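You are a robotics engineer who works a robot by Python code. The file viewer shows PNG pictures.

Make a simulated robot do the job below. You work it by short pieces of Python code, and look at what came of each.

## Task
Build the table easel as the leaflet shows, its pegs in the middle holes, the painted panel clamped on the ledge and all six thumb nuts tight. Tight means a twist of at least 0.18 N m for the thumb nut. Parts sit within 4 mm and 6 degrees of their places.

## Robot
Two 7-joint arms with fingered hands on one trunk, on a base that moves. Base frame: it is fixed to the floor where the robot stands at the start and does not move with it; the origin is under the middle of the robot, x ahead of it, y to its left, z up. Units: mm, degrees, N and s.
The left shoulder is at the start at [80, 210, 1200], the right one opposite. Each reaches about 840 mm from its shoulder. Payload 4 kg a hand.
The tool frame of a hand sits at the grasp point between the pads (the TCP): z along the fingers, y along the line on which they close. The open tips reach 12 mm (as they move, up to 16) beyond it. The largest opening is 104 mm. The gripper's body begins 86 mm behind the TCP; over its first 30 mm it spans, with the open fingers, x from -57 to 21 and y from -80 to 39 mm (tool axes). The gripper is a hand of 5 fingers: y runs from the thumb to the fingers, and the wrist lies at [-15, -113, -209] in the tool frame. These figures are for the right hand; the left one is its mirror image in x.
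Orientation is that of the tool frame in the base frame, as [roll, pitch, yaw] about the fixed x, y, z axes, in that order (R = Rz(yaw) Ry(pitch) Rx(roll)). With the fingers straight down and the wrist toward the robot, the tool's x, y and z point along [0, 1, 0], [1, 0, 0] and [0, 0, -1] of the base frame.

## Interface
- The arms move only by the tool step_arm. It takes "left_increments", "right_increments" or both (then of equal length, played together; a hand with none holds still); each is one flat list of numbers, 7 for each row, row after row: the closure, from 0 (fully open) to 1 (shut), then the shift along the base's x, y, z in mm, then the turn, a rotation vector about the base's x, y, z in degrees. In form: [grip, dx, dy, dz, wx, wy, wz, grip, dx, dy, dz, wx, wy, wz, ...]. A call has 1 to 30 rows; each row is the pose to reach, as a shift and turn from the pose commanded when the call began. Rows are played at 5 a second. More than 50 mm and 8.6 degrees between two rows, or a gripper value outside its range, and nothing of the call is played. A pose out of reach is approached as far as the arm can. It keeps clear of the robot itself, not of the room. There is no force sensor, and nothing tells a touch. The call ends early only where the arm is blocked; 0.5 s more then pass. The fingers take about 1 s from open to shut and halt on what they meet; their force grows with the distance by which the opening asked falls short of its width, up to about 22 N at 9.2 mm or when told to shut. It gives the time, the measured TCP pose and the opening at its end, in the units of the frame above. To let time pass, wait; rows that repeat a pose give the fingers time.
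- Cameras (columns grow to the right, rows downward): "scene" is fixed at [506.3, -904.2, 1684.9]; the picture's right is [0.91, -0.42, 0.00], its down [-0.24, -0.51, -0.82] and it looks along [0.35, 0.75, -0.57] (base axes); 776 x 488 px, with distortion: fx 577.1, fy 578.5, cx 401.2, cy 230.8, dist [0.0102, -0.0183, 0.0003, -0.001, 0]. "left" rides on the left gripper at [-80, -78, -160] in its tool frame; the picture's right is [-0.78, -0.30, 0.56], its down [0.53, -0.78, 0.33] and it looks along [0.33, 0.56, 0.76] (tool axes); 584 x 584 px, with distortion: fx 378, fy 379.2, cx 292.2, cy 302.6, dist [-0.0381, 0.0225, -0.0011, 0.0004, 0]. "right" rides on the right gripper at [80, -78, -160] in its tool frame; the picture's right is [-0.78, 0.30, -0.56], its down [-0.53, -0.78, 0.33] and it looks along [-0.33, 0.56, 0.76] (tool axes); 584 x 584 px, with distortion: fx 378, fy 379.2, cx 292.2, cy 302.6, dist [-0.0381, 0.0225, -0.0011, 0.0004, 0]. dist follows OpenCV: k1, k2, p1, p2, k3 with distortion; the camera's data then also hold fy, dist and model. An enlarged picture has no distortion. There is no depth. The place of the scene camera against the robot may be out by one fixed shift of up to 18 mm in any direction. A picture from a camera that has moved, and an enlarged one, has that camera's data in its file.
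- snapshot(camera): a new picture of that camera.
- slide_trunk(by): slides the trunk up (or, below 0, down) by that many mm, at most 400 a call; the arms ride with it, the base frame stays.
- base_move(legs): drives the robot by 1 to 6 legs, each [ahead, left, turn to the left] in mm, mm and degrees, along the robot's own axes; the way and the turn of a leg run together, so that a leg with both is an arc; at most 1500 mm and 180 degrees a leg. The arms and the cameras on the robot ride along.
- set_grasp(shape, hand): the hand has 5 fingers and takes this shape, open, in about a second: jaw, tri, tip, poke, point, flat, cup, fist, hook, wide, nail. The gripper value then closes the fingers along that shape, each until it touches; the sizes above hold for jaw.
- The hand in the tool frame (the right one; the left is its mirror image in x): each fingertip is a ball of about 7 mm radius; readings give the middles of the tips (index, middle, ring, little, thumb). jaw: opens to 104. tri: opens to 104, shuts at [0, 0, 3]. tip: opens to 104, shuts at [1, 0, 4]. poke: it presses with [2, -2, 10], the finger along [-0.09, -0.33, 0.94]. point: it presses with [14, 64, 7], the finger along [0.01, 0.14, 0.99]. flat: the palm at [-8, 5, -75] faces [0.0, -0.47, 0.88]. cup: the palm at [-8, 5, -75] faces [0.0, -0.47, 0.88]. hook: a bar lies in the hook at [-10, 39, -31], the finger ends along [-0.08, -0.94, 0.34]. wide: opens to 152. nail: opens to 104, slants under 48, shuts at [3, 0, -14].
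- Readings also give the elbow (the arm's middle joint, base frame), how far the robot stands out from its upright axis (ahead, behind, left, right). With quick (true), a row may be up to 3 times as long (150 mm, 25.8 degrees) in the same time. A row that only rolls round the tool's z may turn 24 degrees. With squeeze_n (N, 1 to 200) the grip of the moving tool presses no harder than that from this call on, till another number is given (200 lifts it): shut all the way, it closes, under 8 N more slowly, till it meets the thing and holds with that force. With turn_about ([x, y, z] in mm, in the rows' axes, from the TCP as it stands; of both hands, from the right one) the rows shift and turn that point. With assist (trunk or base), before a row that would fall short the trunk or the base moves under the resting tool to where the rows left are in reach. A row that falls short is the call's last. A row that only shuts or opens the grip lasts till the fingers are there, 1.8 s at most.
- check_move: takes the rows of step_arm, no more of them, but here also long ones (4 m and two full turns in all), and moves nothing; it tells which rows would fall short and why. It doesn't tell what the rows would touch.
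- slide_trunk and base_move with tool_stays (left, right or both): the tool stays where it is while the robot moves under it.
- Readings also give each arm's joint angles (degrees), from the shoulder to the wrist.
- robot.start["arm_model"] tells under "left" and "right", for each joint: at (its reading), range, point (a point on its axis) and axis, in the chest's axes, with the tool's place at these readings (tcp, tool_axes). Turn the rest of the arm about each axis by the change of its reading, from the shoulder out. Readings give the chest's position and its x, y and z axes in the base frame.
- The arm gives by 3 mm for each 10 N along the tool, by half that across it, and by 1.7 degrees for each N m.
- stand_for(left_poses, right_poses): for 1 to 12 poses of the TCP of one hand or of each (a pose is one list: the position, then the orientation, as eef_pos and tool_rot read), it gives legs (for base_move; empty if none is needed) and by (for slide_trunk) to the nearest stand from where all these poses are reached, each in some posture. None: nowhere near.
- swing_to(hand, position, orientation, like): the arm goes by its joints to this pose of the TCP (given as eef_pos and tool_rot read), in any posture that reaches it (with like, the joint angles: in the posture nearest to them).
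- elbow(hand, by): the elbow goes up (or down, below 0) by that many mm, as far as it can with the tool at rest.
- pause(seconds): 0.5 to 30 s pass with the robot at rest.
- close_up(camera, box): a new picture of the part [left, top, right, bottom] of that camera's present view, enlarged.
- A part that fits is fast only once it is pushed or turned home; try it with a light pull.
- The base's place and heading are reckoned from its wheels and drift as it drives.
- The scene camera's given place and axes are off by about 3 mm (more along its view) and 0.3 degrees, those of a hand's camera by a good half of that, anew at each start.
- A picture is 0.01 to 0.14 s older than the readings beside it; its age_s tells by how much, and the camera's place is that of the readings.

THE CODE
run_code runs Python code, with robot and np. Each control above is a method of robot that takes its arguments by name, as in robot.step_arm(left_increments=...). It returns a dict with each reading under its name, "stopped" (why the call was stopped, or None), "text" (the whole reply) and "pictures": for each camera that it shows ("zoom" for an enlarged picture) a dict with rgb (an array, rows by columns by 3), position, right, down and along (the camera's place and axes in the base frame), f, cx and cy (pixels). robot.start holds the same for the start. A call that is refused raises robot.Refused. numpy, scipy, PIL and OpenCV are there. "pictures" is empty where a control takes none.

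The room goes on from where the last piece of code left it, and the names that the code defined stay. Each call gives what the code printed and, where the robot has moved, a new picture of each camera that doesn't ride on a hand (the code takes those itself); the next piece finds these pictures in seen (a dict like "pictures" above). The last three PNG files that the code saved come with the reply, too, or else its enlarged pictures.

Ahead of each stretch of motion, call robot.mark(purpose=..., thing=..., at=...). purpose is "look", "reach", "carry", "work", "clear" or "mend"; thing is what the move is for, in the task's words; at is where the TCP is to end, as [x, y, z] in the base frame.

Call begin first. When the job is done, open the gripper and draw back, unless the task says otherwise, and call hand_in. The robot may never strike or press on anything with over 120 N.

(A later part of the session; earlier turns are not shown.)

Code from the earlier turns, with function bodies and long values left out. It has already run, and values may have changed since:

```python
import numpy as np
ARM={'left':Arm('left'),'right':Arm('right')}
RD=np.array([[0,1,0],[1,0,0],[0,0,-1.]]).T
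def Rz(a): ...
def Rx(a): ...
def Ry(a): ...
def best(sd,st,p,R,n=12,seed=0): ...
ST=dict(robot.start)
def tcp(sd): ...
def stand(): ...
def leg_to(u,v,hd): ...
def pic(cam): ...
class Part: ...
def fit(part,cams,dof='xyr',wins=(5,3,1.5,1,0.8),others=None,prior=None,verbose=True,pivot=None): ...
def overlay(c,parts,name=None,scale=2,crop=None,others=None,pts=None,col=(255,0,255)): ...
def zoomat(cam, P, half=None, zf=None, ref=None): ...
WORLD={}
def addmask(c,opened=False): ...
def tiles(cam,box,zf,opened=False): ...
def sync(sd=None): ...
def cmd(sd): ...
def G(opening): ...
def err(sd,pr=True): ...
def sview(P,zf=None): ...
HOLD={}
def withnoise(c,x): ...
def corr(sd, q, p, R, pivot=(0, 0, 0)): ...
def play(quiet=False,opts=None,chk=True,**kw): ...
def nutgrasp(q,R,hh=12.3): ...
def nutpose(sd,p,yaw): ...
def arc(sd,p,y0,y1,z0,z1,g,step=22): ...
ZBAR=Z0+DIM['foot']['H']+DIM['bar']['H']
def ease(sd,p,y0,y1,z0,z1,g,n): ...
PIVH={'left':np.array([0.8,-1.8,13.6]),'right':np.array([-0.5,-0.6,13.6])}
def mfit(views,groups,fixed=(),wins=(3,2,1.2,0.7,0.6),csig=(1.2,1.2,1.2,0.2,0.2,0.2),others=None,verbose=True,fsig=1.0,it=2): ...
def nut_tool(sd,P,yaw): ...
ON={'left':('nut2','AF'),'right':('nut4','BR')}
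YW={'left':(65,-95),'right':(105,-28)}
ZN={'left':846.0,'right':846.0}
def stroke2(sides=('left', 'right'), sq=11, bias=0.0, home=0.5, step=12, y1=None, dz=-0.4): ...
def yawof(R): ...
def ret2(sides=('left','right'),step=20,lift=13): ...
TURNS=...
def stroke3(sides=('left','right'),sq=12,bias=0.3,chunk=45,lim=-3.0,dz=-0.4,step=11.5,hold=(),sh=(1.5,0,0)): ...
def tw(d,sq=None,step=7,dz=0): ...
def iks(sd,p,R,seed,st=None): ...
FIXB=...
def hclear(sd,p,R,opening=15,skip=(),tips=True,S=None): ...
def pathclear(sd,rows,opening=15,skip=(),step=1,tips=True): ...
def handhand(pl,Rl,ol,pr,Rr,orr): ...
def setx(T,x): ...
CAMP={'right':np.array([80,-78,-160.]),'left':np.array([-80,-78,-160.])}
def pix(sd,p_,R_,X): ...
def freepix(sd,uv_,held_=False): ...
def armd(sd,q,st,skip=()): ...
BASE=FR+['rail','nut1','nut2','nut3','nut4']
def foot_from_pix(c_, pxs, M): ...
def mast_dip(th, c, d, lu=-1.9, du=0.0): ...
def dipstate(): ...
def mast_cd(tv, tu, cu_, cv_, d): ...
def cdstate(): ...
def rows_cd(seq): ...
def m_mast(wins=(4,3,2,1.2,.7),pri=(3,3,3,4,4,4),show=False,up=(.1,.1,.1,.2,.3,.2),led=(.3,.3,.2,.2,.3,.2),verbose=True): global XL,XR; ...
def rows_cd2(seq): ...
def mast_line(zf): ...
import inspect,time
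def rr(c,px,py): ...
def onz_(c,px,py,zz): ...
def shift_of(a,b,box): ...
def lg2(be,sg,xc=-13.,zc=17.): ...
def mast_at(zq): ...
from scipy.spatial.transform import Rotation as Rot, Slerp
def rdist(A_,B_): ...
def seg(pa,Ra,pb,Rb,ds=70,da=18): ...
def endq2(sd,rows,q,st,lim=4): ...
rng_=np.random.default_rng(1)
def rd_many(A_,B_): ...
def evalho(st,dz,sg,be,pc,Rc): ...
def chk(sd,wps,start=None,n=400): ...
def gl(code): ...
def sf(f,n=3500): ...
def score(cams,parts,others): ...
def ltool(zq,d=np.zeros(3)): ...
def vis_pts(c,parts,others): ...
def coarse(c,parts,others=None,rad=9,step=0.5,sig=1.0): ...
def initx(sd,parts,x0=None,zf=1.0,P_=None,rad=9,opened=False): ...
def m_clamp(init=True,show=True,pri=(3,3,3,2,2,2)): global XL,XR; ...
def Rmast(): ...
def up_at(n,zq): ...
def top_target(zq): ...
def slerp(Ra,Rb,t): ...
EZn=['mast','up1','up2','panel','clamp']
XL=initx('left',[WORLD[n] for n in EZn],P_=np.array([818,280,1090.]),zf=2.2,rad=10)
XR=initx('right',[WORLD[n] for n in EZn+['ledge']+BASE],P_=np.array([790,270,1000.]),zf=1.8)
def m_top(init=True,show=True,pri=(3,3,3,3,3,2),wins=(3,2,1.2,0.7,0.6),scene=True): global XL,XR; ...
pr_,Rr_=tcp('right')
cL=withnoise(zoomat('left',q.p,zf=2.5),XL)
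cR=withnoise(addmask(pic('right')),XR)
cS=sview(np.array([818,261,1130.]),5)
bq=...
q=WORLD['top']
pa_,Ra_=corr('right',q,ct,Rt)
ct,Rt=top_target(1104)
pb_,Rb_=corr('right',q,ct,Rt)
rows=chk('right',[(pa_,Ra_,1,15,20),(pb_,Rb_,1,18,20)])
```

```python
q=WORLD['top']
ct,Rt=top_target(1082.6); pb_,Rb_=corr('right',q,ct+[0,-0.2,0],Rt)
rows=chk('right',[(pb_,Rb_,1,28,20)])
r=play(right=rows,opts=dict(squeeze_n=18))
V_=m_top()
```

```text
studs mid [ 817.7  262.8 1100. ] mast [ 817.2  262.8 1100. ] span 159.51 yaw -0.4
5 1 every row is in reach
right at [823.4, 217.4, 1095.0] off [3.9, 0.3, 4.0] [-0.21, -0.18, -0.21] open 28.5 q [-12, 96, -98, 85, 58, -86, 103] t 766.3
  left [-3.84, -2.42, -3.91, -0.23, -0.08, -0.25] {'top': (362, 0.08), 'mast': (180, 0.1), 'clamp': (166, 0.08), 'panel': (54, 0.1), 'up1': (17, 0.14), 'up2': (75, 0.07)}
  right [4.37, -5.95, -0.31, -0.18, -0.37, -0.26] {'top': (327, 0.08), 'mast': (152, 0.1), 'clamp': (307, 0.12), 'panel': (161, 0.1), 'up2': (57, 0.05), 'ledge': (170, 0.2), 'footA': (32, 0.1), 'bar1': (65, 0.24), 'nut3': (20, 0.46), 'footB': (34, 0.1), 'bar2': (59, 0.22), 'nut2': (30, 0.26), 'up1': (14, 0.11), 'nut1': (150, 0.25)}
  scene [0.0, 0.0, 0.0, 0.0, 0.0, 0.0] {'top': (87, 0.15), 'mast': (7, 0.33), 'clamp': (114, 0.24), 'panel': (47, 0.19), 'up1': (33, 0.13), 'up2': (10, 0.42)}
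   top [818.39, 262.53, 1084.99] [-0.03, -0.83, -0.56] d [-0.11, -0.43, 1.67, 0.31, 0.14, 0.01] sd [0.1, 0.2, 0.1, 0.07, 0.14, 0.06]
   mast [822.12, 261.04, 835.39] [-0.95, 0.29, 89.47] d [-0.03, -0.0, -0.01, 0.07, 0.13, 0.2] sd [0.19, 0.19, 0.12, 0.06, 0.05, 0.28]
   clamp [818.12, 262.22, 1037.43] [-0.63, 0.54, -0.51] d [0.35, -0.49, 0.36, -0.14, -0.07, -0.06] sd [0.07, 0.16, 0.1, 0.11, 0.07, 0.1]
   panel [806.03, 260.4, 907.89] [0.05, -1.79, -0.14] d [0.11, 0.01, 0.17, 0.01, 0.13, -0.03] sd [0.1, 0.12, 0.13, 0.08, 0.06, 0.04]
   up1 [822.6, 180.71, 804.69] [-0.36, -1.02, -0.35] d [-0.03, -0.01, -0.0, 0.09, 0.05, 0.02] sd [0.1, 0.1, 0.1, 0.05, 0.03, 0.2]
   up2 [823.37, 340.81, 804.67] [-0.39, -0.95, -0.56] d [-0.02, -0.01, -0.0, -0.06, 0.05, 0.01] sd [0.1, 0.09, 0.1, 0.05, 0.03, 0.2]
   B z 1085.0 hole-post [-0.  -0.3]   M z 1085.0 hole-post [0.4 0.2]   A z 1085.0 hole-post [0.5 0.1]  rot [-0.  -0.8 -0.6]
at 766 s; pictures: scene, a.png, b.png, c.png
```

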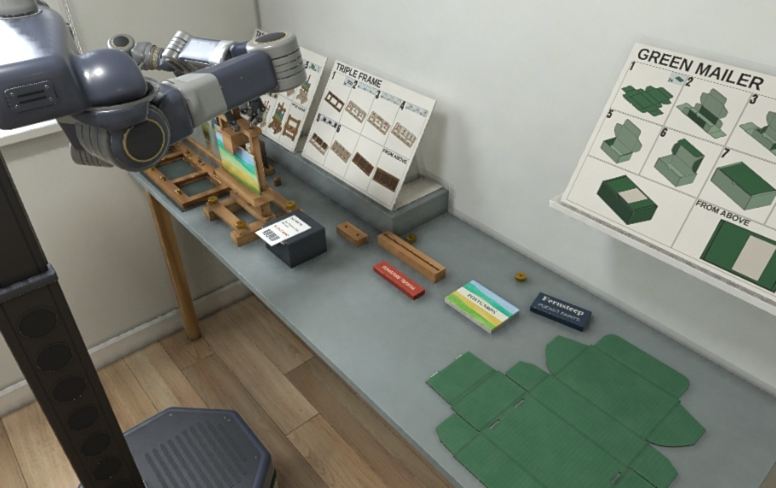

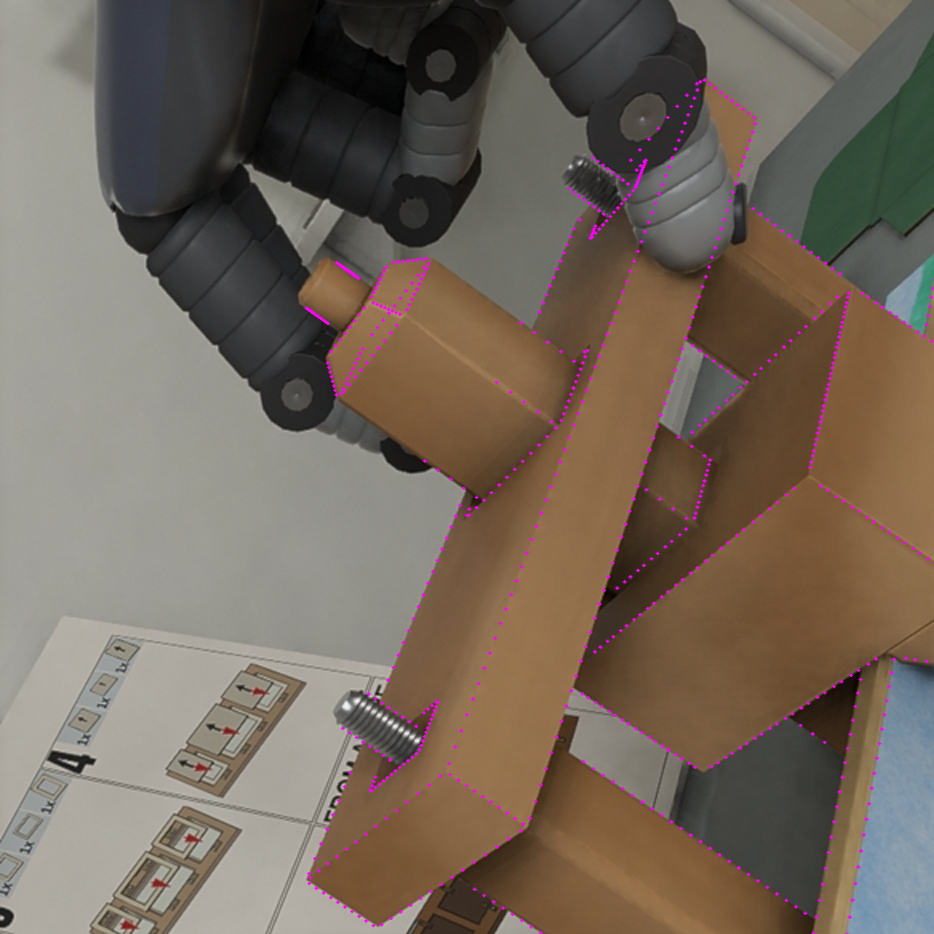

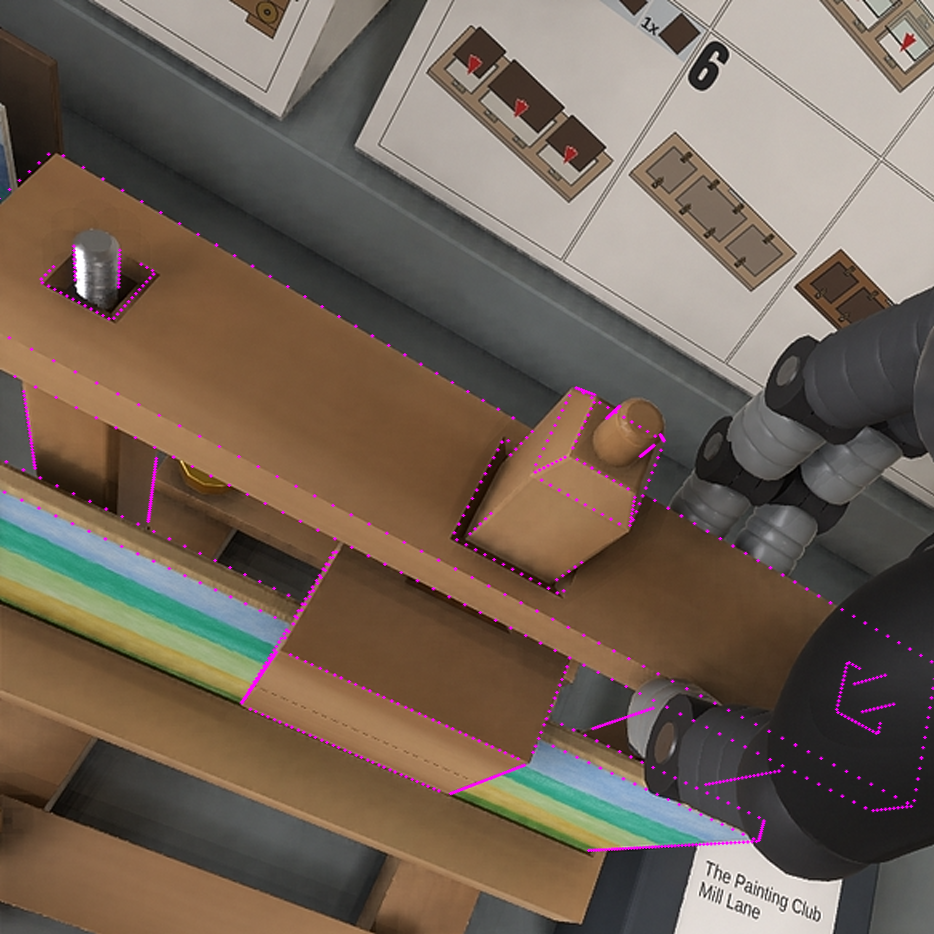

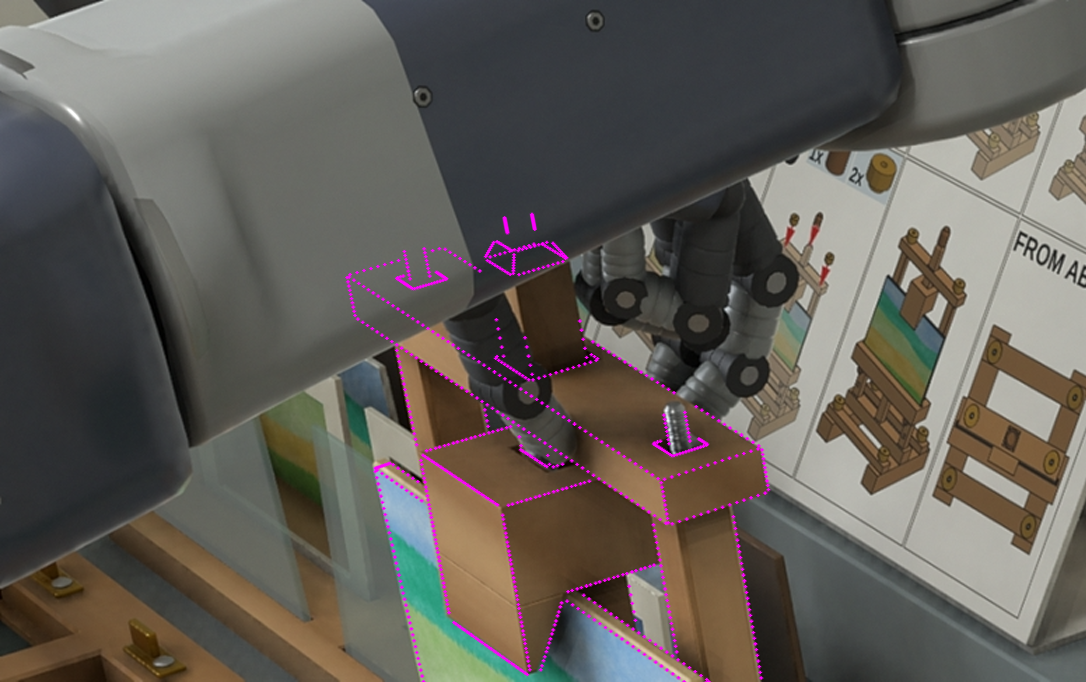

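```python
for f__ in (nutgrasp,nutpose,arc,stroke3,stroke2,ret2,tw,ease,nut_tool): sf(f__,1700)
print(PIVH,TURNS,YW,ZN,ON,ZBAR)
print(FIXB)
```

```text
nutgrasp (q, R, hh=12.3) q p 0 0 hh 3.7 - BUILD_LIST + R BUILD_LIST (0, -1.5, 3.7) LIST_EXTEND @ - RETURN_VALUE

nutpose (sd, p, yaw) Rz + NULL yaw CALL RD @ R np array + NULL|self p CALL R PIVH sd BINARY_SUBSCR @ - R BUILD_TUPLE RETURN_VALUE

arc (sd, p, y0, y1, z0, z1, g, step=22) int + NULL np ceil + NULL|self abs + NULL y1, y0 - CALL step / CALL CALL n range + NULL 1 n 1 + CALL GET_ITER i SWAP BUILD_LIST SWAP GET_ITER to L2 i BUILD_LIST nutpose + NULL sd, p 0 BINARY_SUBSCR p 1 BINARY_SUBSCR z0, z1 z0 - i * n / + BUILD_LIST y0, y1 y0 - i * n / + CALL LIST_EXTEND g LIST_APPEND INTRINSIC_LIST_TO_TUPLE LIST_APPEND to L1 END_FOR SWAP i RETURN_VALUE SWAP SWAP i RERAISE

stroke3 (sides=('left', 'right'), sq=12, bias=0.3, chunk=45, lim=-3.0, dz=-0.4, step=11.5, hold=(), sh=(1.5, 0, 0)) Y ON GET_ITER sd SWAP BUILD_MAP SWAP GET_ITER to L2 sd, sd stud + NULL ON sd BINARY_SUBSCR 1 BINARY_SUBSCR CALL MAP_ADD to L1 END_FOR S sd S 'right' BINARY_SUBSCR S 'left' BINARY_SUBSCR - dg, dg np linalg norm + NULL|self dg CALL /= dg sides GET_ITER s SWAP BUILD_LIST SWAP GET_ITER to L5 s, s hold CONTAINS_OP to L4 to L3 s LIST_APPEND to L3 END_FOR act s int + NULL np ceil + NULL|self max + NULL <code object <genexpr> at 0x7f87af3e4930, file "code159", line 5> MAKE_FUNCTION act GET_ITER CALL CALL chunk / CALL CALL nch, sides GET_ITER sd SWAP BUILD_MAP SWAP GET_ITER to L7 sd, sd np linspace + NULL|self YW sd BINARY_SUBSCR 0 BINARY_SUBSCR YW sd BINARY_SUBSCR 1 BINARY_SUBSCR nch 1 + CALL MAP_ADD to L6 END_FOR SWAP sd Y BUILD_MAP Z BUILD_MAP TPp range + NULL nch CALL GET_ITER EXTENDED_ARG to L22 j BUILD_MAP K int + NULL np ceil + NULL|self max + NULL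 Y BUILD_TUPLE <code object <genexpr> at 0x7f87af53a890, file "code159", line 8> MAKE_FUNCTION closure act GET_ITER CALL CALL step / CALL CALL n sides GET_ITER EXTENDED_ARG to L17 sd BUILD_LIST rows j 0 bool(==) to L12 max + NULL ZN sd BINARY_SUBSCR dz + ZBAR 0.4 + CALL Z, sd STORE_SUBSCR nutpose + NULL sd BUILD_LIST S, sd BINARY_SUBSCR None 2 BINARY_SLICE LIST_EXTEND Z, sd BINARY_SUBSCR LIST_APPEND YW sd BINARY_SUBSCR 0 BINARY_SUBSCR CALL UNPACK_SEQUENCE p R GRIP sd BINARY_SUBSCR g S, sd BINARY_SUBSCR dg, bias * sd 'left' bool(==) to L10 1 to L11 -1 * + sh + TPp sd STORE_SUBSCR p BUILD_LIST (0, 0, 8) LIST_EXTEND + R g BUILD_TUPLE p BUILD_LIST (0, 0, 2) LIST_EXTEND + R g BUILD_TUPLE p R g BUILD_TUPLE p R 1.0 BUILD_TU
stroke2 (sides=('left', 'right'), sq=11, bias=0.0, home=0.5, step=12, y1=None, dz=-0.4) y1 BUILD_MAP K y1 COPY TO_BOOL to L3 sides GET_ITER sd SWAP BUILD_MAP SWAP GET_ITER to L2 sd, sd YW sd BINARY_SUBSCR 1 BINARY_SUBSCR MAP_ADD to L1 END_FOR SWAP sd y1 int + NULL np ceil + NULL|self max + NULL y1 BUILD_TUPLE <code object <genexpr> at 0x7f87af53a670, file "code152", line 5> MAKE_FUNCTION closure sides GET_ITER CALL CALL step / CALL CALL 1 + n ON GET_ITER sd SWAP BUILD_MAP SWAP GET_ITER to L5 sd, sd stud + NULL ON sd BINARY_SUBSCR 1 BINARY_SUBSCR CALL MAP_ADD to L4 END_FOR S sd S 'left' BINARY_SUBSCR S 'right' BINARY_SUBSCR + 2 / mid, S 'right' BINARY_SUBSCR S 'left' BINARY_SUBSCR - dg, dg np linalg norm + NULL|self dg CALL /= dg len + NULL sides CALL 2 bool(==) to L6 np clip + NULL|self HOME mid - home * -2 2 CALL BUILD_LIST (1, 1, 0) LIST_EXTEND * to L7 np zeros + NULL|self 3 CALL sh sides GET_ITER EXTENDED_ARG to L11 sd max + NULL ZN sd BINARY_SUBSCR dz + ZBAR 0.4 + CALL z nutpose + NULL sd BUILD_LIST S, sd BINARY_SUBSCR None 2 BINARY_SLICE LIST_EXTEND z LIST_APPEND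 YW sd BINARY_SUBSCR 0 BINARY_SUBSCR CALL UNPACK_SEQUENCE p R GRIP sd BINARY_SUBSCR g S, sd BINARY_SUBSCR sh + dg, bias * sd 'left' bool(==) to L9 1 to L10 -1 * + tp max + NULL z 1.15 YW sd BINARY_SUBSCR 0 BINARY_SUBSCR y1 sd BINARY_SUBSCR - * 360 / - ZBAR 0.4 + CALL z1 p BUILD_LIST (0, 0, 8) LIST_EXTEND + R g BUILD_TUPLE p BUILD_LIST (0, 0, 2) LIST_EXTEND + R g BUILD_TUPLE p R g BUILD_TUPLE p R 1.0 BUILD_TUPLE BUILD_LIST nutpose + NULL sd BUILD_LIST tp None 2 BINARY_SLICE LIST_EXTEND z LIST_APPEND YW sd BINARY_SUBSCR 0 BINARY_SUBSCR CALL LIST_EXTEND 1.0 LIST_APPEND INTRINSIC_LIST_TO_TUPLE BUILD_LIST ease + N
ret2 (sides=('left', 'right'), step=20, lift=13) y sides GET_ITER sd SWAP BUILD_MAP SWAP GET_ITER to L2 sd, sd yawof + NULL cmd + NULL sd CALL 1 BINARY_SUBSCR CALL MAP_ADD to L1 END_FOR SWAP sd y int + NULL np ceil + NULL|self max + NULL y BUILD_TUPLE <code object <genexpr> at 0x7f87af448ae0, file "code152", line 16> MAKE_FUNCTION closure sides GET_ITER CALL CALL step / CALL CALL 1 + n BUILD_MAP K sides GET_ITER to L4 sd cmd + NULL sd CALL UNPACK_SEQUENCE p, R p, R PIVH sd BINARY_SUBSCR @ + piv nutpose + NULL sd, piv 0 0 lift BUILD_LIST + y sd BINARY_SUBSCR CALL UNPACK_SEQUENCE p1, R1 p, R G + NULL 31 CALL BUILD_TUPLE p 0 0 lift 0.6 * BUILD_LIST + R G + NULL 31 CALL BUILD_TUPLE p1, R1 G + NULL 35 CALL BUILD_TUPLE BUILD_LIST ease + NULL sd, piv y sd BINARY_SUBSCR YW sd BINARY_SUBSCR 0 BINARY_SUBSCR piv 2 BINARY_SUBSCR lift + piv 2 BINARY_SUBSCR lift + G + NULL 35 CALL n CALL + K, sd STORE_SUBSCR to L3 END_FOR play + NULL () 'quiet' True BUILD_MAP K DICT_MERGE CALL_FUNCTION_EX None SWAP SWAP sd RERAISE

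tw (d, sq=None, step=7, dz=0) BUILD_MAP K max + NULL 2 int + NULL np ceil + NULL|self max + NULL map + NULL abs d values + NULL|self CALL CALL CALL step / CALL CALL CALL n d items + NULL|self CALL GET_ITER to L6 UNPACK_SEQUENCE sd, deg cmd + NULL sd CALL UNPACK_SEQUENCE p, R p 0 0 dz BUILD_LIST + p, p R PIVH sd BINARY_SUBSCR @ + c sq TO_BOOL to L2 p, R 1.0 BUILD_TUPLE BUILD_LIST to L3 BUILD_LIST range + NULL 1 n 1 + CALL GET_ITER i SWAP BUILD_LIST SWAP GET_ITER to L5 i, c Rz + NULL deg, i * n / CALL p, c - @ + Rz + NULL deg, i * n / CALL R @ 1.0 BUILD_TUPLE LIST_APPEND to L4 END_FOR SWAP i + K, sd STORE_SUBSCR to L1 END_FOR play + NULL () True sq TO_BOOL to L7 dict + NULL sq ('squeeze_n',) CALL_KW to L8 None ('quiet', 'opts') BUILD_CONST_KEY_MAP K DICT_MERGE CALL_FUNCTION_EX None SWAP SWAP i RERAISE

ease (sd, p, y0, y1, z0, z1, g, n) np arange + NULL|self 1 n 1 + CALL n / t np minimum + NULL|self 1 np minimum + NULL|self np arange + NULL|self 1 n 1 + CALL np arange + NULL|self n 0 -1 CALL CALL 2 / 0.05 + CALL w np cumsum + NULL|self w CALL w sum + NULL|self CALL / t t GET_ITER k SWAP BUILD_LIST SWAP GET_ITER to L2 k BUILD_LIST nutpose + NULL sd, p 0 BINARY_SUBSCR p 1 BINARY_SUBSCR z0, z1 z0 - k * + BUILD_LIST y0, y1 y0 - k * + CALL LIST_EXTEND g LIST_APPEND INTRINSIC_LIST_TO_TUPLE LIST_APPEND to L1 END_FOR SWAP k RETURN_VALUE SWAP SWAP k RERAISE

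nut_tool (sd, P, yaw) HOLD sd BINARY_SUBSCR UNPACK_SEQUENCE n, k pr, Rr Rz + NULL yaw CALL RD @ R np array + NULL|self P float CALL R, pr @ - R BUILD_TUPLE RETURN_VALUE

{'left': array([ 0.8, -1.8, 13.6]), 'right': array([-0.5, -0.6, 13.6])} {'left': np.float64(1506.9999999999993), 'right': np.float64(1571.3333333333328)} {'left': (45, -55), 'right': (105, -28)} {'left': np.float64(843.1463891644194), 'right': np.float64(842.4559776762469)} {'left': ('nut2', 'AF'), 'right': ('nut4', 'BR')} 841.2406021766254
{'table': ([670, -995, 700], [1255, 870, 800]), 'shelf': ([1046, -70, 800], [1252, 800, 869]), 'wall': ([1255.3, -1500, 0], [1400, 900, 2500]), 'label': ([738, 20, 866], [800, 100, 880]), 'pframe': ([690, 424, 800], [874, 800, 826]), 'rack': ([880, 455, 800], [1010, 800, 930]), 'wshelf': ([1050, -1100, 1110], [1255, -512, 1126]), 'wleaf': ([1062, -1100, 1126], [1255, -525, 1500]), 'mailer': ([730, -1000, 800], [1190, -477, 804])}
at 766 s; pictures: none, as the robot has not moved
```

```python
ZT=1085.0+13.85
def nutp(n,yw): return nutgrasp(WORLD[n],Rz(yw)@RD,12.7),Rz(yw)@RD
for n in ('nut6','nut5'):
    print(n,[(yw,)+hclear('right',*nutp(n,yw),38,skip=(n,'table')) for yw in range(-60,100,15)])
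SB=up_at('up1',ZT); SA=up_at('up2',ZT); print(SB,SA)
for (r0,r1,l0,l1) in ((160,20,-20,-160),(170,10,-10,-170),(150,0,-10,-160),(140,0,0,-140),(140,10,10,-120),(160,30,10,-120),(130,-10,-20,-160),(180,20,-10,-170),(180,30,0,-150)):
    hh=[]
    for t in np.linspace(0,1,9):
        pr_,Rr_=nutpose('right',SB,r0+(r1-r0)*t); pl_,Rl_=nutpose('left',SA,l0+(l1-l0)*t)
        hh.append(round(handhand(pl_,Rl_,35,pr_,Rr_,35)))
    print((r0,r1,l0,l1),hh)
print([ (yw,hclear('right',*nutpose('right',SB,yw),35,skip=('top','up1'))) for yw in range(-20,200,30)])
print([ (yw,hclear('left',*nutpose('left',SA,yw),35,skip=('top','up2'))) for yw in range(20,-200,-30)])
```

```text
nut6 [(-60, -19.7, 'leaf'), (-45, -6.4, 'shelf'), (-30, 1.3, 'holder'), (-15, -0.9, 'holder'), (0, -2.1, 'holder'), (15, -0.9, 'holder'), (30, -4.0, 'shelf'), (45, -40.1, 'leaf'), (60, -31.1, 'leaf'), (75, -39.5, 'leaf'), (90, -30.4, 'leaf')]
nut5 [(-60, 31.9, 'wall'), (-45, 38.7, 'wall'), (-30, 32.9, 'wall'), (-15, 30.4, 'wall'), (0, 31.4, 'wall'), (15, 30.3, 'wall'), (30, 32.6, 'wall'), (45, 30.0, 'wall'), (60, 27.8, 'wall'), (75, 28.3, 'paints'), (90, 27.9, 'wall')]
[ 817.37  182.62 1098.85] [ 818.49  342.86 1098.85]
(160, 20, -20, -160) [70, 58, 53, 44, 45, 44, 54, 58, 70]
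(170, 10, -10, -170) [64, 64, 53, 45, 45, 45, 53, 64, 66]
(150, 0, -10, -160) [72, 65, 58, 44, 43, 48, 62, 68, 56]
(140, 0, 0, -140) [63, 73, 64, 49, 43, 49, 63, 73, 64]
(140, 10, 10, -120) [47, 73, 75, 58, 48, 46, 54, 69, 77]
(160, 30, 10, -120) [40, 72, 70, 64, 48, 43, 46, 54, 68]
(130, -10, -20, -160) [70, 65, 48, 43, 46, 58, 69, 73, 42]
(180, 20, -10, -170) [60, 66, 51, 49, 44, 43, 50, 57, 74]
(180, 30, 0, -150) [46, 71, 58, 54, 43, 45, 46, 53, 64]
[(-20, (52.5, 'clamp')), (10, (49.6, 'clamp')), (40, (33.3, 'mast')), (70, (21.9, 'mast')), (100, (21.8, 'mast')), (130, (28.0, 'mast')), (160, (38.3, 'mast')), (190, (46.2, 'mast'))]
[(20, (52.9, 'clamp')), (-10, (50.3, 'clamp')), (-40, (33.5, 'mast')), (-70, (21.2, 'mast')), (-100, (21.1, 'mast')), (-130, (27.5, 'mast')), (-160, (38.5, 'mast')), (-190, (46.7, 'mast'))]
at 766 s; pictures: none, as the robot has not moved
```

```python
print([(yw,)+hclear('right',*nutp('nut6',yw),33,skip=('nut6','table')) for yw in range(-40,36,5)])
qR0=np.array(ST['right_joint angles'],float); pR0,RR0=cmd('right')
qL0=np.array(ST['left_joint angles'],float); pL0,RL0=cmd('left')
def chain(sd,poses,q,st):
    o=[]; 
    for (pa,Ra),(pb,Rb) in zip(poses[:-1],poses[1:]):
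        q,m,t=endq2(sd,seg(pa,Ra,pb,Rb),q,st,lim=0)
        o.append(round(m))
        if t>900: return o,None
    return o,q
def above(pr,h_): return pr[0]+np.array([0,0,h_]),pr[1]
st0=stand().copy()
def tryst(u_,v_,z_,yA=80,y5=30,rr_=(165,10),ll_=(-10,-165)):
    st=np.array([u_,v_,0,z_],float); d=np.array([u_-st0[0],v_-st0[1],z_-st0[3]])
    n6=nutp('nut6',-30); n5=nutp('nut5',y5)
    A_=nutpose('right',SA,yA); 
    Bs=[nutpose('right',SB,y) for y in np.linspace(rr_[0],rr_[1],4)]
    P_=[(pR0+d,RR0),above(n6,200),n6,above(n6,250),above(A_,90),A_,above(A_,90),above(n5,200),n5,above(n5,200),above(Bs[1],60),Bs[0],Bs[1],Bs[2],Bs[3],Bs[2],Bs[1],Bs[0]]
    o,q=chain('right',P_,qR0,st)
    As=[nutpose('left',SA,y) for y in np.linspace(ll_[0],ll_[1],4)]
    P_=[(pL0+d,RL0),above(As[1],60),As[0],As[1],As[2],As[3],As[2],As[1],As[0]]
    o2,q2=chain('left',P_,qL0,st)
    return o,q,o2,q2
for u_ in (470,500):
  for v_ in (-60,-20,20):
    for z_ in (1270,1310,1350):
        o,q,o2,q2=tryst(u_,v_,z_)
        print(u_,v_,z_,o,None if q is None else q.round().astype(int).tolist(),'|',o2,None if q2 is None else q2.round().astype(int).tolist())
```

```text
[(-40, -3.5, 'shelf'), (-35, -0.0, 'shelf'), (-30, 2.8, 'holder'), (-25, 1.7, 'holder'), (-20, 0.9, 'holder'), (-15, 0.3, 'holder'), (-10, -0.1, 'holder'), (-5, -0.3, 'holder'), (0, -0.4, 'holder'), (5, -0.3, 'holder'), (10, -0.1, 'holder'), (15, 0.3, 'holder'), (20, 0.9, 'holder'), (25, 0.5, 'shelf'), (30, -2.8, 'shelf'), (35, -5.7, 'shelf')]
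470 -60 1270 [30, 34, 27, 18, 25, 18, 24, -1] None | [2, 8, 8, 2, 2, 6, 2, -1] None
470 -60 1310 [31, 33, 31, 24, 28, 24, 27, -1] None | [2, 7, 8, 2, 2, 5, 9, -1] None
470 -60 1350 [31, 25, 33, 28, 29, 28, 22, -1] None | [2, 7, 8, 2, 2, 5, 8, 3] [101, 121, -122, 116, 135, -16, -33]
470 -20 1270 [30, 32, 27, 21, 26, 22, 20, -1] None | [2, 9, 8, 2, 2, 6, 6, -1] None
470 -20 1310 [31, 31, 31, 24, 30, 25, 16, -1] None | [2, 9, 8, 2, 2, 6, 9, -1] None
470 -20 1350 [31, 31, 31, 27, 33, 29, 9, -1] None | [2, 8, 8, 2, 2, 6, 8, 2] [99, 122, -120, 123, 108, -13, -2]
470 20 1270 [30, 31, 26, 20, 26, 21, 2, -1] None | [2, 8, 8, 2, 2, 7, 8, -1] None
470 20 1310 [30, 30, 30, 23, 29, 24, -1] None | [2, 8, 8, 2, 2, 7, 10, 2] [104, 122, -103, 129, 99, -25, 14]
470 20 1350 [31, 29, 30, 26, 32, 27, -1] None | [2, 8, 8, 2, 2, 7, 9, 2] [103, 105, -106, 129, 77, -33, 23]
500 -60 1270 [30, 32, 27, 21, 26, 22, 23, 12, 30, 28, 13, 25, 22, 18, 18, 25, 14] [-35, 91, -77, 32, 117, -101, -91] | [2, 2, 4, 2, 2, 6, 4, -1] None
500 -60 1310 [30, 31, 31, 25, 30, 26, 27, -1] None | [3, 2, 4, 2, 2, 5, 3, -1] None
500 -60 1350 [31, 31, 31, 28, 33, 29, 30, -1] None | [3, 2, 3, 2, 2, 5, 2, -1] None
500 -20 1270 [30, 30, 26, 20, 26, 21, 22, -1] None | [2, 5, 6, 2, 2, 7, 2, -1] None
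500 -20 1310 [30, 29, 30, 23, 29, 25, 26, -1] None | [3, 3, 4, 2, 2, 6, 2, -1] None
500 -20 1350 [31, 28, 29, 26, 32, 28, 28, -1] None | [3, 2, 4, 2, 2, 6, 2, -1] None
500 20 1270 [29, 29, 25, 19, 25, 21, 21, -1] None | [2, 8, 7, 2, 2, 8, 2, -1] None
500 20 1310 [30, 27, 29, 22, 28, 24, 23, -1] None | [3, 7, 7, 2, 2, 7, 3, -1] None
500 20 1350 [31, 26, 27, 25, 31, 26, 17, -1] None | [2, 3, 4, 2, 2, 7, 3, 2] [103, 122, -117, 133, 78, -14, 28]
at 766 s; pictures: none, as the robot has not moved
```

```python
def tryst2(u_,v_,z_,yA,y5,yB):
    st=np.array([u_,v_,0,z_],float); d=np.array([u_-st0[0],v_-st0[1],z_-st0[3]])
    n6=nutp('nut6',-30); n5=nutp('nut5',y5)
    A_=nutpose('right',SA,yA); B_=nutpose('right',SB,yB)
    P_=[(pR0+d,RR0),above(n6,200),n6,above(n6,250),above(A_,90),A_,above(A_,90),above(n5,200),n5,above(n5,200),above(B_,60),B_]
    o,q=chain('right',P_,qR0,st)
    q_=qL0.copy()
    for t in np.linspace(0,1,6):
        s_=st0+(st-st0)*t; q_,e=iks('left',pL0,RL0,q_,s_)
    return o,q,q_.round(),e,armd('left',q_,st),handhand(pL0,RL0,60,*A_,35),hclear('right',*A_,35,skip=('top','up2'))
for a in ((495,-50,1308,60,-15,40),(495,-50,1308,80,-15,20),(495,-50,1308,45,-15,60),(485,-70,1308,60,-15,40)):
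    print(a,tryst2(*a))
```

```text
(495, -50, 1308, 60, -15, 40) ([31, 31, 30, 23, 28, 24, 23, 26, 39, 20, 26], array([-20.45,  98.33, -95.79,  89.58,  62.53, -73.05,  76.51]), array([  85.,   45.,  -19.,   68.,   99., -113.,  -94.]), np.float64(1.611810420664492e-13), (144, 'clamp'), 14.4, (30.0, 'mast'))
(495, -50, 1308, 80, -15, 20) ([31, 31, 30, 24, 30, 25, 26, 26, 39, 21, 27], array([-27.78,  97.38, -95.52,  84.45,  61.01, -87.15,  94.07]), array([  85.,   45.,  -19.,   68.,   99., -113.,  -94.]), np.float64(1.611810420664492e-13), (144, 'clamp'), 13.7, (23.9, 'mast'))
(495, -50, 1308, 45, -15, 60) ([31, 31, 30, 23, 27, 23, 22, 26, 38, 20, 26], array([-14.29,  97.99, -95.33,  90.42,  69.16, -59.65,  53.21]), array([  85.,   45.,  -19.,   68.,   99., -113.,  -94.]), np.float64(1.611810420664492e-13), (144, 'clamp'), 14.7, (38.7, 'mast'))
(485, -70, 1308, 60, -15, 40) ([31, 33, 31, 24, 28, 24, 24, 23, 39, 21, 27], array([-23.24,  97.43, -95.69,  83.78,  62.77, -72.09,  73.53]), array([  83.,   49.,  -18.,   61.,   98., -113.,  -97.]), np.float64(3.0031909870100333e-13), (145, 'clamp'), 14.4, (30.0, 'mast'))
at 766 s; pictures: none, as the robot has not moved
```

```python
S1=np.array([495,-50,0,st0[3]]); dS=np.array([S1[0]-st0[0],S1[1]-st0[1],0])
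A_=nutpose('right',SA,55); A2=above(A_,40)
ptsN={'sB':SB+[0,0,15],'sA':SA+[0,0,15],'m':np.array([817,262,1140.]),'eA':np.array([802,360,1090.])}
o_=[];t0=time.time()
while time.time()-t0<45:
    p_=np.array([rng_.uniform(760,930),rng_.uniform(440,600),rng_.uniform(1040,1180)])
    R_=Rz(rng_.uniform(-110,-20))@Ry(rng_.uniform(-60,0))@Rx(rng_.uniform(-60,20))@RD
    if not all(freepix('left',pix('left',p_,R_,X)[0]) for X in ptsN.values()): continue
    cam=p_+R_@CAMP['left']
    if np.linalg.norm(cam-SA)>300 or cam[2]>1200 or cam[2]<1125 or cam[0]>760: continue
    hh=min(handhand(p_,R_,50,*A_,35),handhand(p_,R_,50,*A2,35))
    hc=hclear('left',p_,R_,50)[0]
    if hh<55 or hc<60: continue
    q1,m1,t1=endq2('left',seg(pL0,RL0,p_-dS,R_),qL0,st0,lim=0)
    if t1>900: continue
    o_.append((round(np.linalg.norm(cam-SA)),round(m1),round(t1),p_.round().tolist(),R_,hh,hc,cam.round().tolist(),q1.round().tolist(),round(rdist(R_,RL0)),armd('left',q1,S1),round(rdist(R_,Rz(-40)@RD))))
o_.sort(key=lambda t:0.4*t[0]+1.0*t[2]-4*min(t[1],20)+0.5*t[-1])
for t in o_[:8]: print(t[:4],t[5:],t[4][:,2].round(2))
print(len(o_))
```

```text
(240, 2, 35, [834.0, 468.0, 1054.0]) (55.1, 77.9, [674.0, 528.0, 1150.0], [88.0, 49.0, -29.0, 53.0, 95.0, -113.0, -84.0], 27, (163, 'top'), 35) [ 0.34 -0.46 -0.82]
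(225, 2, 40, [877.0, 459.0, 1063.0]) (62.7, 83.7, [726.0, 539.0, 1157.0], [79.0, 55.0, -30.0, 43.0, 97.0, -113.0, -85.0], 30, (133, 'top'), 38) [ 0.27 -0.53 -0.8 ]
(245, 2, 29, [868.0, 482.0, 1117.0]) (56.6, 102.1, [688.0, 539.0, 1168.0], [82.0, 52.0, -19.0, 53.0, 99.0, -113.0, -91.0], 11, (140, 'top'), 44) [ 0.56 -0.39 -0.73]
(226, 2, 43, [872.0, 457.0, 1062.0]) (62.8, 79.7, [743.0, 537.0, 1186.0], [79.0, 59.0, -37.0, 44.0, 96.0, -113.0, -79.0], 37, (138, 'top'), 32) [ 0.11 -0.5  -0.86]
(248, 2, 32, [877.0, 480.0, 1117.0]) (60.9, 103.5, [709.0, 545.0, 1192.0], [81.0, 56.0, -25.0, 50.0, 98.0, -113.0, -88.0], 16, (140, 'top'), 39) [ 0.44 -0.41 -0.8 ]
(236, 2, 36, [856.0, 469.0, 1058.0]) (59.8, 83.5, [691.0, 538.0, 1134.0], [84.0, 50.0, -27.0, 46.0, 98.0, -113.0, -89.0], 24, (149, 'top'), 41) [ 0.4  -0.51 -0.76]
(249, 2, 31, [820.0, 473.0, 1058.0]) (64.3, 84.1, [644.0, 518.0, 1129.0], [90.0, 43.0, -21.0, 56.0, 96.0, -113.0, -82.0], 28, (160, 'clamp'), 43) [ 0.49 -0.47 -0.73]
(225, 2, 46, [874.0, 447.0, 1070.0]) (62.9, 75.0, [754.0, 536.0, 1196.0], [79.0, 60.0, -40.0, 42.0, 101.0, -113.0, -72.0], 44, (138, 'top'), 35) [ 0.05 -0.57 -0.82]
716
at 766 s; pictures: none, as the robot has not moved
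```

```python
o_=[];t0=time.time();n_=0
while time.time()-t0<70:
    p_=np.array([rng_.uniform(720,1000),rng_.uniform(400,600),rng_.uniform(1000,1250)])
    R_=Rz(rng_.uniform(-130,30))@Ry(rng_.uniform(-90,20))@Rx(rng_.uniform(-60,40))@RD
    cam=p_+R_@CAMP['left']
    if np.linalg.norm(cam-SA)>340 or cam[2]>1260 or cam[2]<1110: continue
    if not all(freepix('left',pix('left',p_,R_,X)[0]) for X in ptsN.values()): continue
    q1,m1,t1=endq2('left',seg(pL0,RL0,p_-dS,R_),qL0,st0,lim=8)
    n_+=1
    if t1>900: continue
    hh=min(handhand(p_,R_,50,*A_,35),handhand(p_,R_,50,*A2,35))
    hc=hclear('left',p_,R_,50)[0]
    if hh<45 or hc<50: continue
    o_.append((round(np.linalg.norm(cam-SA)),round(m1),round(t1),p_.round().tolist(),R_,hh,hc,cam.round().tolist(),q1.round().tolist(),round(rdist(R_,RL0)),armd('left',q1,S1),round(rdist(R_,Rz(-40)@RD))))
o_.sort(key=lambda t:0.4*t[0]+1.0*t[2]-4*min(t[1],20)+0.5*t[-1])
for t in o_[:8]: print(t[:4],t[5:],t[4][:,2].round(2))
print(len(o_),n_)
```

```text
0 15884
at 766 s; pictures: none, as the robot has not moved
```

```python
for p_,R_ in ((pL0+[0,45,0],RL0),(np.array([850,500,1110.]),Rz(25)@RL0),(np.array([900,470,1130.]),Rz(30)@RL0),(np.array([900,480,1100.]),Rz(-30)@Ry(-25)@RD),(np.array([870,480,1100.]),Rz(-10)@Rx(-35)@RD)):
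    s_=best('left',S1,p_,R_,n=14)
    cam=p_+R_@CAMP['left']
    print(p_,cam.round(),[pix('left',p_,R_,X)[0].round().tolist() for X in ptsN.values()],handhand(p_,R_,50,*A_,35),[(round(a),b.round().astype(int).tolist()) for a,b in s_[:3]])
    print('   cont',endq2('left',seg(pL0,RL0,p_-dS,R_),qL0,st0,lim=0))
```

```text
[ 858.  496. 1121.] [ 675.  551. 1160.] [[497.0, 11.0], [441.0, 139.0], [443.0, 42.0], [490.0, 161.0]] 58.8 [(9, [98, 62, -58, 53, -53, 100, 73]), (8, [99, 64, -61, 53, -50, 99, 72]), (8, [-85, -58, 134, 53, 118, -105, -105])]
   cont (array([  85.78,   53.27,  -22.92,   53.18,  100.98, -112.97, -101.53]), np.float64(2.0344756392634054), np.float64(30.746267242471657))
[ 850.  500. 1110.] [ 661.  473. 1149.] [[683.0, -251.0], [490.0, 67.0], [540.0, -134.0], [543.0, 116.0]] 57.6 [(20, [-67, -46, 126, 80, 111, -81, -92]), (15, [-70, -43, 132, 80, 107, -83, -91]), (13, [-61, -53, 112, 80, 122, -73, -96])]
   cont (array([  83.03,   34.69,   -3.62,   79.59,   84.18, -102.24,  -88.68]), np.float64(12.762783919727951), np.float64(20.627182690958698))
[ 900.  470. 1130.] [ 714.  426. 1169.] [[1017.0, -504.0], [614.0, 100.0], [730.0, -256.0], [711.0, 192.0]] 48.3 [(20, [-71, -42, 127, 90, 102, -70, -80]), (20, [70, 31, 4, 90, 76, -95, -81]), (18, [-72, -41, 129, 90, 100, -71, -80])]
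   cont (array([ 76.73,  30.67,  -5.31,  90.41,  79.83, -91.62, -79.82]), np.float64(19.31430777996067), np.float64(14.330893404424252))
[ 900.  480. 1100.] [ 740.  480. 1212.] [[857.0, -142.0], [637.0, 135.0], [754.0, -93.0], [686.0, 222.0]] 82.7 [(12, [-87, -54, 134, 70, 98, -89, -67]), (11, [76, 46, -13, 70, -105, 104, 112]), (11, [75, 46, -12, 70, -105, 104, 112])]
   cont (array([  75.71,   46.52,  -12.6 ,   70.3 ,   75.39, -103.95,  -67.84]), np.float64(11.049039315693435), np.float64(18.886251459134257))
[ 870.  480. 1100.] [ 798.  519. 1277.] [[774.0, 224.0], [592.0, 326.0], [739.0, 237.0], [568.0, 388.0]] 93.7 [(17, [90, 72, -65, 54, -70, 95, 145]), (15, [88, 67, -54, 53, 100, -100, -34]), (5, [42, 96, 117, 53, -79, -110, -88])]
   cont (array([  76.33,   59.37,  -23.31,   53.48,   73.96, -112.99,  -34.23]), np.float64(2.010247339676596), np.float64(54.54363717403409))
at 766 s; pictures: none, as the robot has not moved
```

```python
def ride(p_,R_,sa,sb):
    D=Rz(sb[2]-sa[2]); return D@(p_-np.array([sa[0],sa[1],sa[3]]))+np.array([sb[0],sb[1],sb[3]]),D@R_
def tryst3(u_,v_,hd,z_,yA=50,y5=-20,yB=60):
    st=np.array([u_,v_,hd,z_],float)
    n6=nutp('nut6',-30); n5=nutp('nut5',y5)
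    A_=nutpose('right',SA,yA); B_=nutpose('right',SB,yB)
    P_=[ride(pR0,RR0,st0,st),above(n6,200),n6,above(n6,250),above(A_,90),A_,above(A_,90),above(n5,200),n5,above(n5,200),above(B_,60),B_]
    o,q=chain('right',P_,qR0,st)
    q_=qL0.copy(); pv_=pL0+[0,40,0]
    for t in np.linspace(0,1,6):
        s_=st0+(st-st0)*t; q_,e=iks('left',pv_,RL0,q_,s_)
    rg=ARM['left'].rng
    return o,q,q_,round(np.minimum(q_-rg[:,0],rg[:,1]-q_).min())
for u_ in (460,490):
  for v_ in (20,70,120):
    for hd in (15,25,35):
      for z_ in (1308,):
        o,q,q_,m=tryst3(u_,v_,hd,z_)
        print(u_,v_,hd,z_,o,None if q is None else q.round().astype(int).tolist(),'|',m,q_.round().astype(int).tolist())
```

```text
460 20 15 1308 [29, 24, 26, 18, 22, 18, 18, 16, 35, 14, 20] [18, 104, -97, 112, 69, -56, 60] | 13 [56, 44, -16, 70, 93, -102, -91]
460 20 25 1308 [26, 20, 23, 15, 19, 15, 14, 26, 25, 10, 15] [30, 109, -98, 120, 68, -55, 68] | 18 [43, 48, -20, 64, 95, -97, -93]
460 20 35 1308 [23, 15, 19, 10, 15, 11, 3, 12, 10, 2, 7] [42, 117, -100, 128, 67, -51, 76] | 22 [29, 53, -22, 54, 97, -93, -97]
460 70 15 1308 [29, 23, 25, 15, 19, 15, 15, -1] None | 15 [55, 36, -17, 82, 92, -100, -86]
460 70 25 1308 [26, 18, 21, 11, 16, 11, 10, 6, 24, 6, 11] [41, 113, -98, 128, 68, -50, 67] | 21 [42, 41, -21, 76, 93, -94, -88]
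460 70 35 1308 [23, 14, 17, 5, 10, 5, 2, 9, 11, -1] None | 26 [29, 46, -24, 68, 95, -89, -90]
460 120 15 1308 [29, 22, 24, 11, 16, 11, 11, -1] None | 19 [53, 30, -19, 92, 90, -96, -81]
460 120 25 1308 [26, 18, 20, 6, 10, 5, 5, -1] None | 25 [41, 34, -23, 86, 91, -90, -83]
460 120 35 1308 [17, 14, 14, 2, 6, 2, -1] None | 30 [28, 40, -27, 78, 93, -85, -85]
490 20 15 1308 [28, 21, 24, 17, 22, 17, 17, 32, 35, 13, 18] [15, 106, -97, 115, 67, -58, 67] | 9 [59, 41, -15, 73, 94, -106, -90]
490 20 25 1308 [25, 17, 20, 14, 19, 14, 14, 21, 19, 8, 13] [26, 111, -98, 123, 66, -58, 76] | 15 [47, 45, -19, 68, 95, -100, -92]
490 20 35 1308 [22, 13, 16, 10, 15, 10, 2, 10, 9, -1] None | 20 [33, 50, -22, 60, 97, -95, -95]
490 70 15 1308 [28, 20, 23, 14, 18, 14, 14, 18, 34, 9, 15] [25, 109, -97, 124, 67, -54, 67] | 12 [58, 34, -16, 86, 93, -103, -85]
490 70 25 1308 [25, 16, 19, 10, 14, 10, 9, 20, 18, 3, 8] [37, 116, -98, 132, 66, -51, 76] | 18 [46, 38, -21, 80, 94, -97, -86]
490 70 35 1308 [21, 11, 15, 3, 8, 3, -1] None | 23 [33, 43, -24, 73, 95, -92, -89]
490 120 15 1308 [28, 19, 22, 10, 14, 9, 9, -1] None | 15 [57, 27, -18, 96, 92, -100, -81]
490 120 25 1308 [25, 15, 18, 4, 8, 3, 3, 2, 19, 2, 6] [51, 118, -96, 139, 66, -46, 71] | 21 [45, 31, -23, 91, 91, -94, -82]
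490 120 35 1308 [14, 11, 12, 2, 6, 2, -1] None | 27 [32, 37, -26, 84, 93, -88, -84]
at 766 s; pictures: none, as the robot has not moved
```

```python
def yawmarg(sd,S_,st,ys,q0s):
    bb=None
    for q0 in q0s:
        q=np.array(q0,float); ms=[]; rg=ARM[sd].rng
        for y in list(ys)+list(ys[::-1]):
            q,e=iks(sd,*nutpose(sd,S_,y),q,st)
            ms.append(-1 if e>2 else np.minimum(q-rg[:,0],rg[:,1]-q).min())
        ms=np.array(ms[len(ys):][::-1])
        if bb is None or ms.min()>bb[0].min(): bb=(ms,q)
    return bb[0].round().astype(int).tolist(),bb[1].round().astype(int).tolist()
for st in ([478,10,20,1400],[478,10,20,1455],[400,260,0,1400],[400,260,0,1455],[350,260,0,1400],[440,120,8,1440]):
    st=np.array(st,float)
    ysR=np.arange(170,-11,-20); ysL=np.arange(10,-171,-20)
    qs=[b for a,b in best('right',st,*nutpose('right',SB,ysR[0]),n=10)[:4]]
    ql=[b for a,b in best('left',st,*nutpose('left',SA,ysL[0]),n=10)[:4]]
    print(st,'R',yawmarg('right',SB,st,ysR,qs) if qs else None); print('        L',yawmarg('left',SA,st,ysL,ql) if ql else None)
```

```text
[ 478.   10.   20. 1400.] R ([8, 8, 8, 7, 4, 2, 2, 3, 5, 8], [-51, 108, 139, 71, -111, -88, -155])
        L ([26, 31, 36, 39, 44, 32, 22, 13, 6, 2], [68, 75, -102, 121, 43, -63, 53])
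[ 478.   10.   20. 1455.] R ([13, 15, 13, 11, 8, 5, 4, 2, 7, 11], [-54, 95, 130, 67, -98, -90, -159])
        L ([29, 29, 32, 38, 36, 27, 18, 11, 5, 2], [78, 39, -97, 116, 26, -72, 24])
[ 400.  260.    0. 1400.] R ([12, 11, 11, 10, 8, 5, 3, 3, 4, 6], [8, 105, -135, 67, -25, 83, 43])
        L ([9, 23, 28, 33, 40, 35, 27, 18, 10, 2], [31, 40, -79, 118, 8, -106, 65])
[ 400.  260.    0. 1455.] R ([16, 16, 15, 13, 10, 7, 4, 4, 7, 11], [9, 94, -131, 63, -34, 82, 44])
        L ([21, 31, 32, 36, 34, 29, 23, 16, 8, 2], [33, 16, -72, 113, -12, -94, 48])
[ 350.  260.    0. 1400.] R ([5, 13, 23, 34, 44, 52, 43, 38, 31, 16], [11, 78, -84, 51, 106, -110, -126])
        L ([17, 31, 38, 44, 48, 39, 29, 19, 10, 2], [31, 53, -81, 109, 20, -98, 71])
[ 440.  120.    8. 1440.] R ([3, 12, 11, 9, 7, 5, 3, 2, 3, 8], [-50, 99, 134, 67, -111, -91, -169])
        L ([23, 25, 28, 32, 39, 31, 22, 14, 7, 2], [75, 27, -98, 124, 7, -86, 35])
at 766 s; pictures: none, as the robot has not moved
```

```python
def yawm2(sd,S_,st,ys,q0):
    rg=ARM[sd].rng; i0=len(ys)//2; out={}
    qm,e=iks(sd,*nutpose(sd,S_,ys[i0]),np.array(q0,float),st)
    for rng in (range(i0,len(ys)),range(i0,-1,-1)):
        q=qm.copy()
        for i in rng:
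            q,e=iks(sd,*nutpose(sd,S_,ys[i]),q,st); m=np.minimum(q-rg[:,0],rg[:,1]-q)
            out[i]=('X' if e>2 else '%d(j%d)'%(m.min(),m.argmin()+1))
    return ' '.join(out[i] for i in range(len(ys))),qm.round().astype(int).tolist()
ysR=np.arange(170,-31,-20); ysL=np.arange(30,-171,-20)
print(ysR,ysL)
for st in ([478,10,20,1400],[478,10,20,1455],[400,260,0,1400],[400,260,0,1455],[350,260,0,1400],[350,260,0,1455]):
    st=np.array(st,float)
    print(st,'R',yawm2('right',SB,st,ysR,[20,90,-95,90,70,-70,10])); print('        L',yawm2('left',SA,st,ysL,[50,70,-60,90,70,-90,-10]))
```

```text
[170 150 130 110  90  70  50  30  10 -10 -30] [  30   10  -10  -30  -50  -70  -90 -110 -130 -150 -170]
[ 478.   10.   20. 1400.] R ('30(j6) 43(j6) 44(j2) 42(j2) 39(j4) 34(j4) 32(j4) 20(j6) 5(j6) 2(j6) 3(j6)', [24, 75, -99, 113, 47, -60, 47])
        L ('18(j6) 26(j4) 30(j4) 33(j6) 28(j6) 22(j6) 14(j6) 7(j6) 2(j6) 2(j6) 2(j6)', [58, 54, -68, 91, 86, -93, -63])
[ 478.   10.   20. 1455.] R ('36(j6) 46(j3) 41(j3) 35(j3) 36(j3) 38(j4) 37(j4) 24(j6) 9(j6) 2(j6) 2(j6)', [25, 68, -106, 109, 38, -55, 48])
        L ('29(j4) 28(j1) 28(j1) 33(j1) 33(j6) 26(j6) 19(j6) 12(j6) 5(j6) 2(j6) 2(j6)', [59, 49, -73, 87, 82, -88, -70])
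[ 400.  260.    0. 1400.] R ('11(j6) 20(j6) 30(j6) 42(j6) 49(j4) 40(j4) 32(j4) 27(j4) 26(j4) 14(j6) 2(j6)', [51, 75, -97, 107, 84, -52, -17])
        L ('2(j6) 8(j6) 21(j6) 27(j4) 32(j4) 36(j6) 31(j6) 24(j6) 16(j6) 8(j6) 2(j6)', [50, 48, -75, 107, 67, -79, -26])
[ 400.  260.    0. 1455.] R ('17(j6) 25(j6) 36(j6) 48(j6) 45(j3) 42(j3) 36(j4) 32(j4) 31(j4) 18(j6) 4(j6)', [51, 71, -105, 103, 80, -45, -20])
        L ('6(j6) 20(j6) 30(j6) 32(j4) 37(j4) 41(j6) 36(j6) 29(j6) 21(j6) 13(j6) 7(j6)', [54, 41, -81, 103, 62, -74, -32])
[ 350.  260.    0. 1400.] R ('6(j6) 15(j6) 26(j6) 38(j6) 49(j2) 49(j2) 43(j4) 38(j4) 36(j4) 22(j6) 8(j6)', [46, 75, -93, 95, 89, -54, -24])
        L ('2(j6) 14(j6) 26(j6) 36(j6) 40(j6) 38(j6) 32(j6) 24(j6) 15(j6) 6(j6) 2(j6)', [43, 53, -70, 95, 71, -77, -30])
[ 350.  260.    0. 1455.] R ('12(j6) 20(j6) 30(j6) 43(j6) 51(j3) 47(j3) 43(j3) 42(j4) 40(j4) 25(j6) 11(j6)', [45, 70, -99, 92, 87, -48, -28])
        L ('10(j6) 23(j6) 34(j6) 42(j4) 46(j6) 43(j6) 37(j6) 29(j6) 20(j6) 12(j6) 5(j6)', [45, 47, -75, 91, 67, -71, -36])
at 766 s; pictures: none, as the robot has not moved
```

```python
S1=np.array([478,10,20,st0[3]])
hov6=(np.array([1058,-118,1000.]),Rz(-30)@RD)
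pre6=ride(*hov6,S1,st0); print(pre6[0],yawof(pre6[1]))
pc_,Rc_=cmd('right')
p_up=pc_+np.array([0,0,1.2])
wR=[(p_up+[0,-3,45],Rc_,G(46),90,30),(p_up+[0,-60,85],Rz(-5)@RD,G(44),200,35),(np.array([850,-60,1130.]),Rz(-28)@RD,G(40),230,35),(pre6[0],pre6[1],G(36),230,35)]
rowsR=chk('right',wR,start=(p_up,Rc_,G(46)))
print(pathclear('right',rowsR,46,skip=('top',)))
print([hclear('right',*ride(*pre6,st0,st0+(S1-st0)*t),36) for t in np.linspace(0,1,6)])
pVw=pL0+np.array([0,38.,0])
print([armd('left',iks('left',pVw,RL0,qL0,st0+(S1-st0)*t)[0],st0+(S1-st0)*t) for t in np.linspace(0,1,5)])
print([pix('left',pVw,RL0,X)[0].round().tolist() for X in ptsN.values()],handhand(pVw,RL0,60,*A_,35))
print(leg_to(478,10,20)); sf(leg_to,600); sf(sync,400); sf(err,500)
```

```text
[ 876.5  -256.37 1000.  ] -49.94987440504974
16 1 every row is in reach
[(22.3, 'up1'), (27.7, 'up1'), (30.2, 'up1'), (39.7, 'up1'), (58.0, 'up1'), (74.7, 'up1'), (103.0, 'up1'), (137.9, 'up1'), (174.5, 'up1'), (189.8, 'up1'), (197.7, 'up1'), (211.1, 'up1'), (226.5, 'printer'), (212.2, 'brush'), (188.0, 'brush'), (176.2, 'brush')]
[(176.6, 'brush'), (168.9, 'holder'), (160.1, 'holder'), (159.1, 'holder'), (140.9, 'shelf'), (125.6, 'shelf')]
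[(214, 'top'), (213, 'top'), (211, 'top'), (209, 'top'), (206, 'top')]
[[496.0, 15.0], [438.0, 146.0], [440.0, 47.0], [487.0, 170.0]] 49.1
[92.89284711596596, -69.3321098890715, 19.949874405049744]
leg_to (u, v, hd) stand + NULL CALL s Rz + NULL s 2 BINARY_SUBSCR UNARY_NEGATIVE CALL None 2 BUILD_SLICE None 2 BUILD_SLICE BUILD_TUPLE BINARY_SUBSCR np array + NULL|self u, s 0 BINARY_SUBSCR - v, s 1 BINARY_SUBSCR - BUILD_LIST CALL @ d np radians + NULL|self hd, s 2 BINARY_SUBSCR - CALL t abs + NULL t CALL 0.0001 bool(>) to L1 np array + NULL|self np sin + NULL|self t CALL 1 np cos + NULL|self t CALL - UNARY_NEGATIVE BUILD_LIST 1 np cos + NULL|self t CALL - np sin + NULL|self t CALL BUILD_LIST BUILD_LIST CALL t / V np linalg solve + NULL|self V, d CALL d float + NULL d 0 BINARY_SUBSCR CALL fl
sync (sd=None) sd TO_BOOL to L1 sd BUILD_LIST to L2 'left' 'right' BUILD_LIST GET_ITER to L4 s np array + NULL|self ST s '_eef_pos' + BINARY_SUBSCR float CALL fromrpy + NULL ST s '_tool_rot' + BINARY_SUBSCR CALL BUILD_TUPLE CMD s STORE_SUBSCR to L3 END_FOR None

err (sd, pr=True) tcp + NULL sd CALL UNPACK_SEQUENCE p, R cmd + NULL sd CALL UNPACK_SEQUENCE pc, Rc_ p, pc - e Rot from_matrix + NULL|self R, Rc_ T @ CALL as_rotvec + NULL|self True ('degrees',) CALL_KW w pr TO_BOOL to L1 print + NULL sd 'at' p round + NULL|self 1 CALL tolist + NULL|self CALL 'off' e round + NULL|self 1 CALL tolist + NULL|self CALL w round + NULL|self 2 CALL tolist + NULL|self CALL 'open' ST sd '_opening' + BINARY_SUBSCR 'q' np round + NULL|self ST sd '_joint angles' + BINARY_SU
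at 766 s; pictures: scene
```

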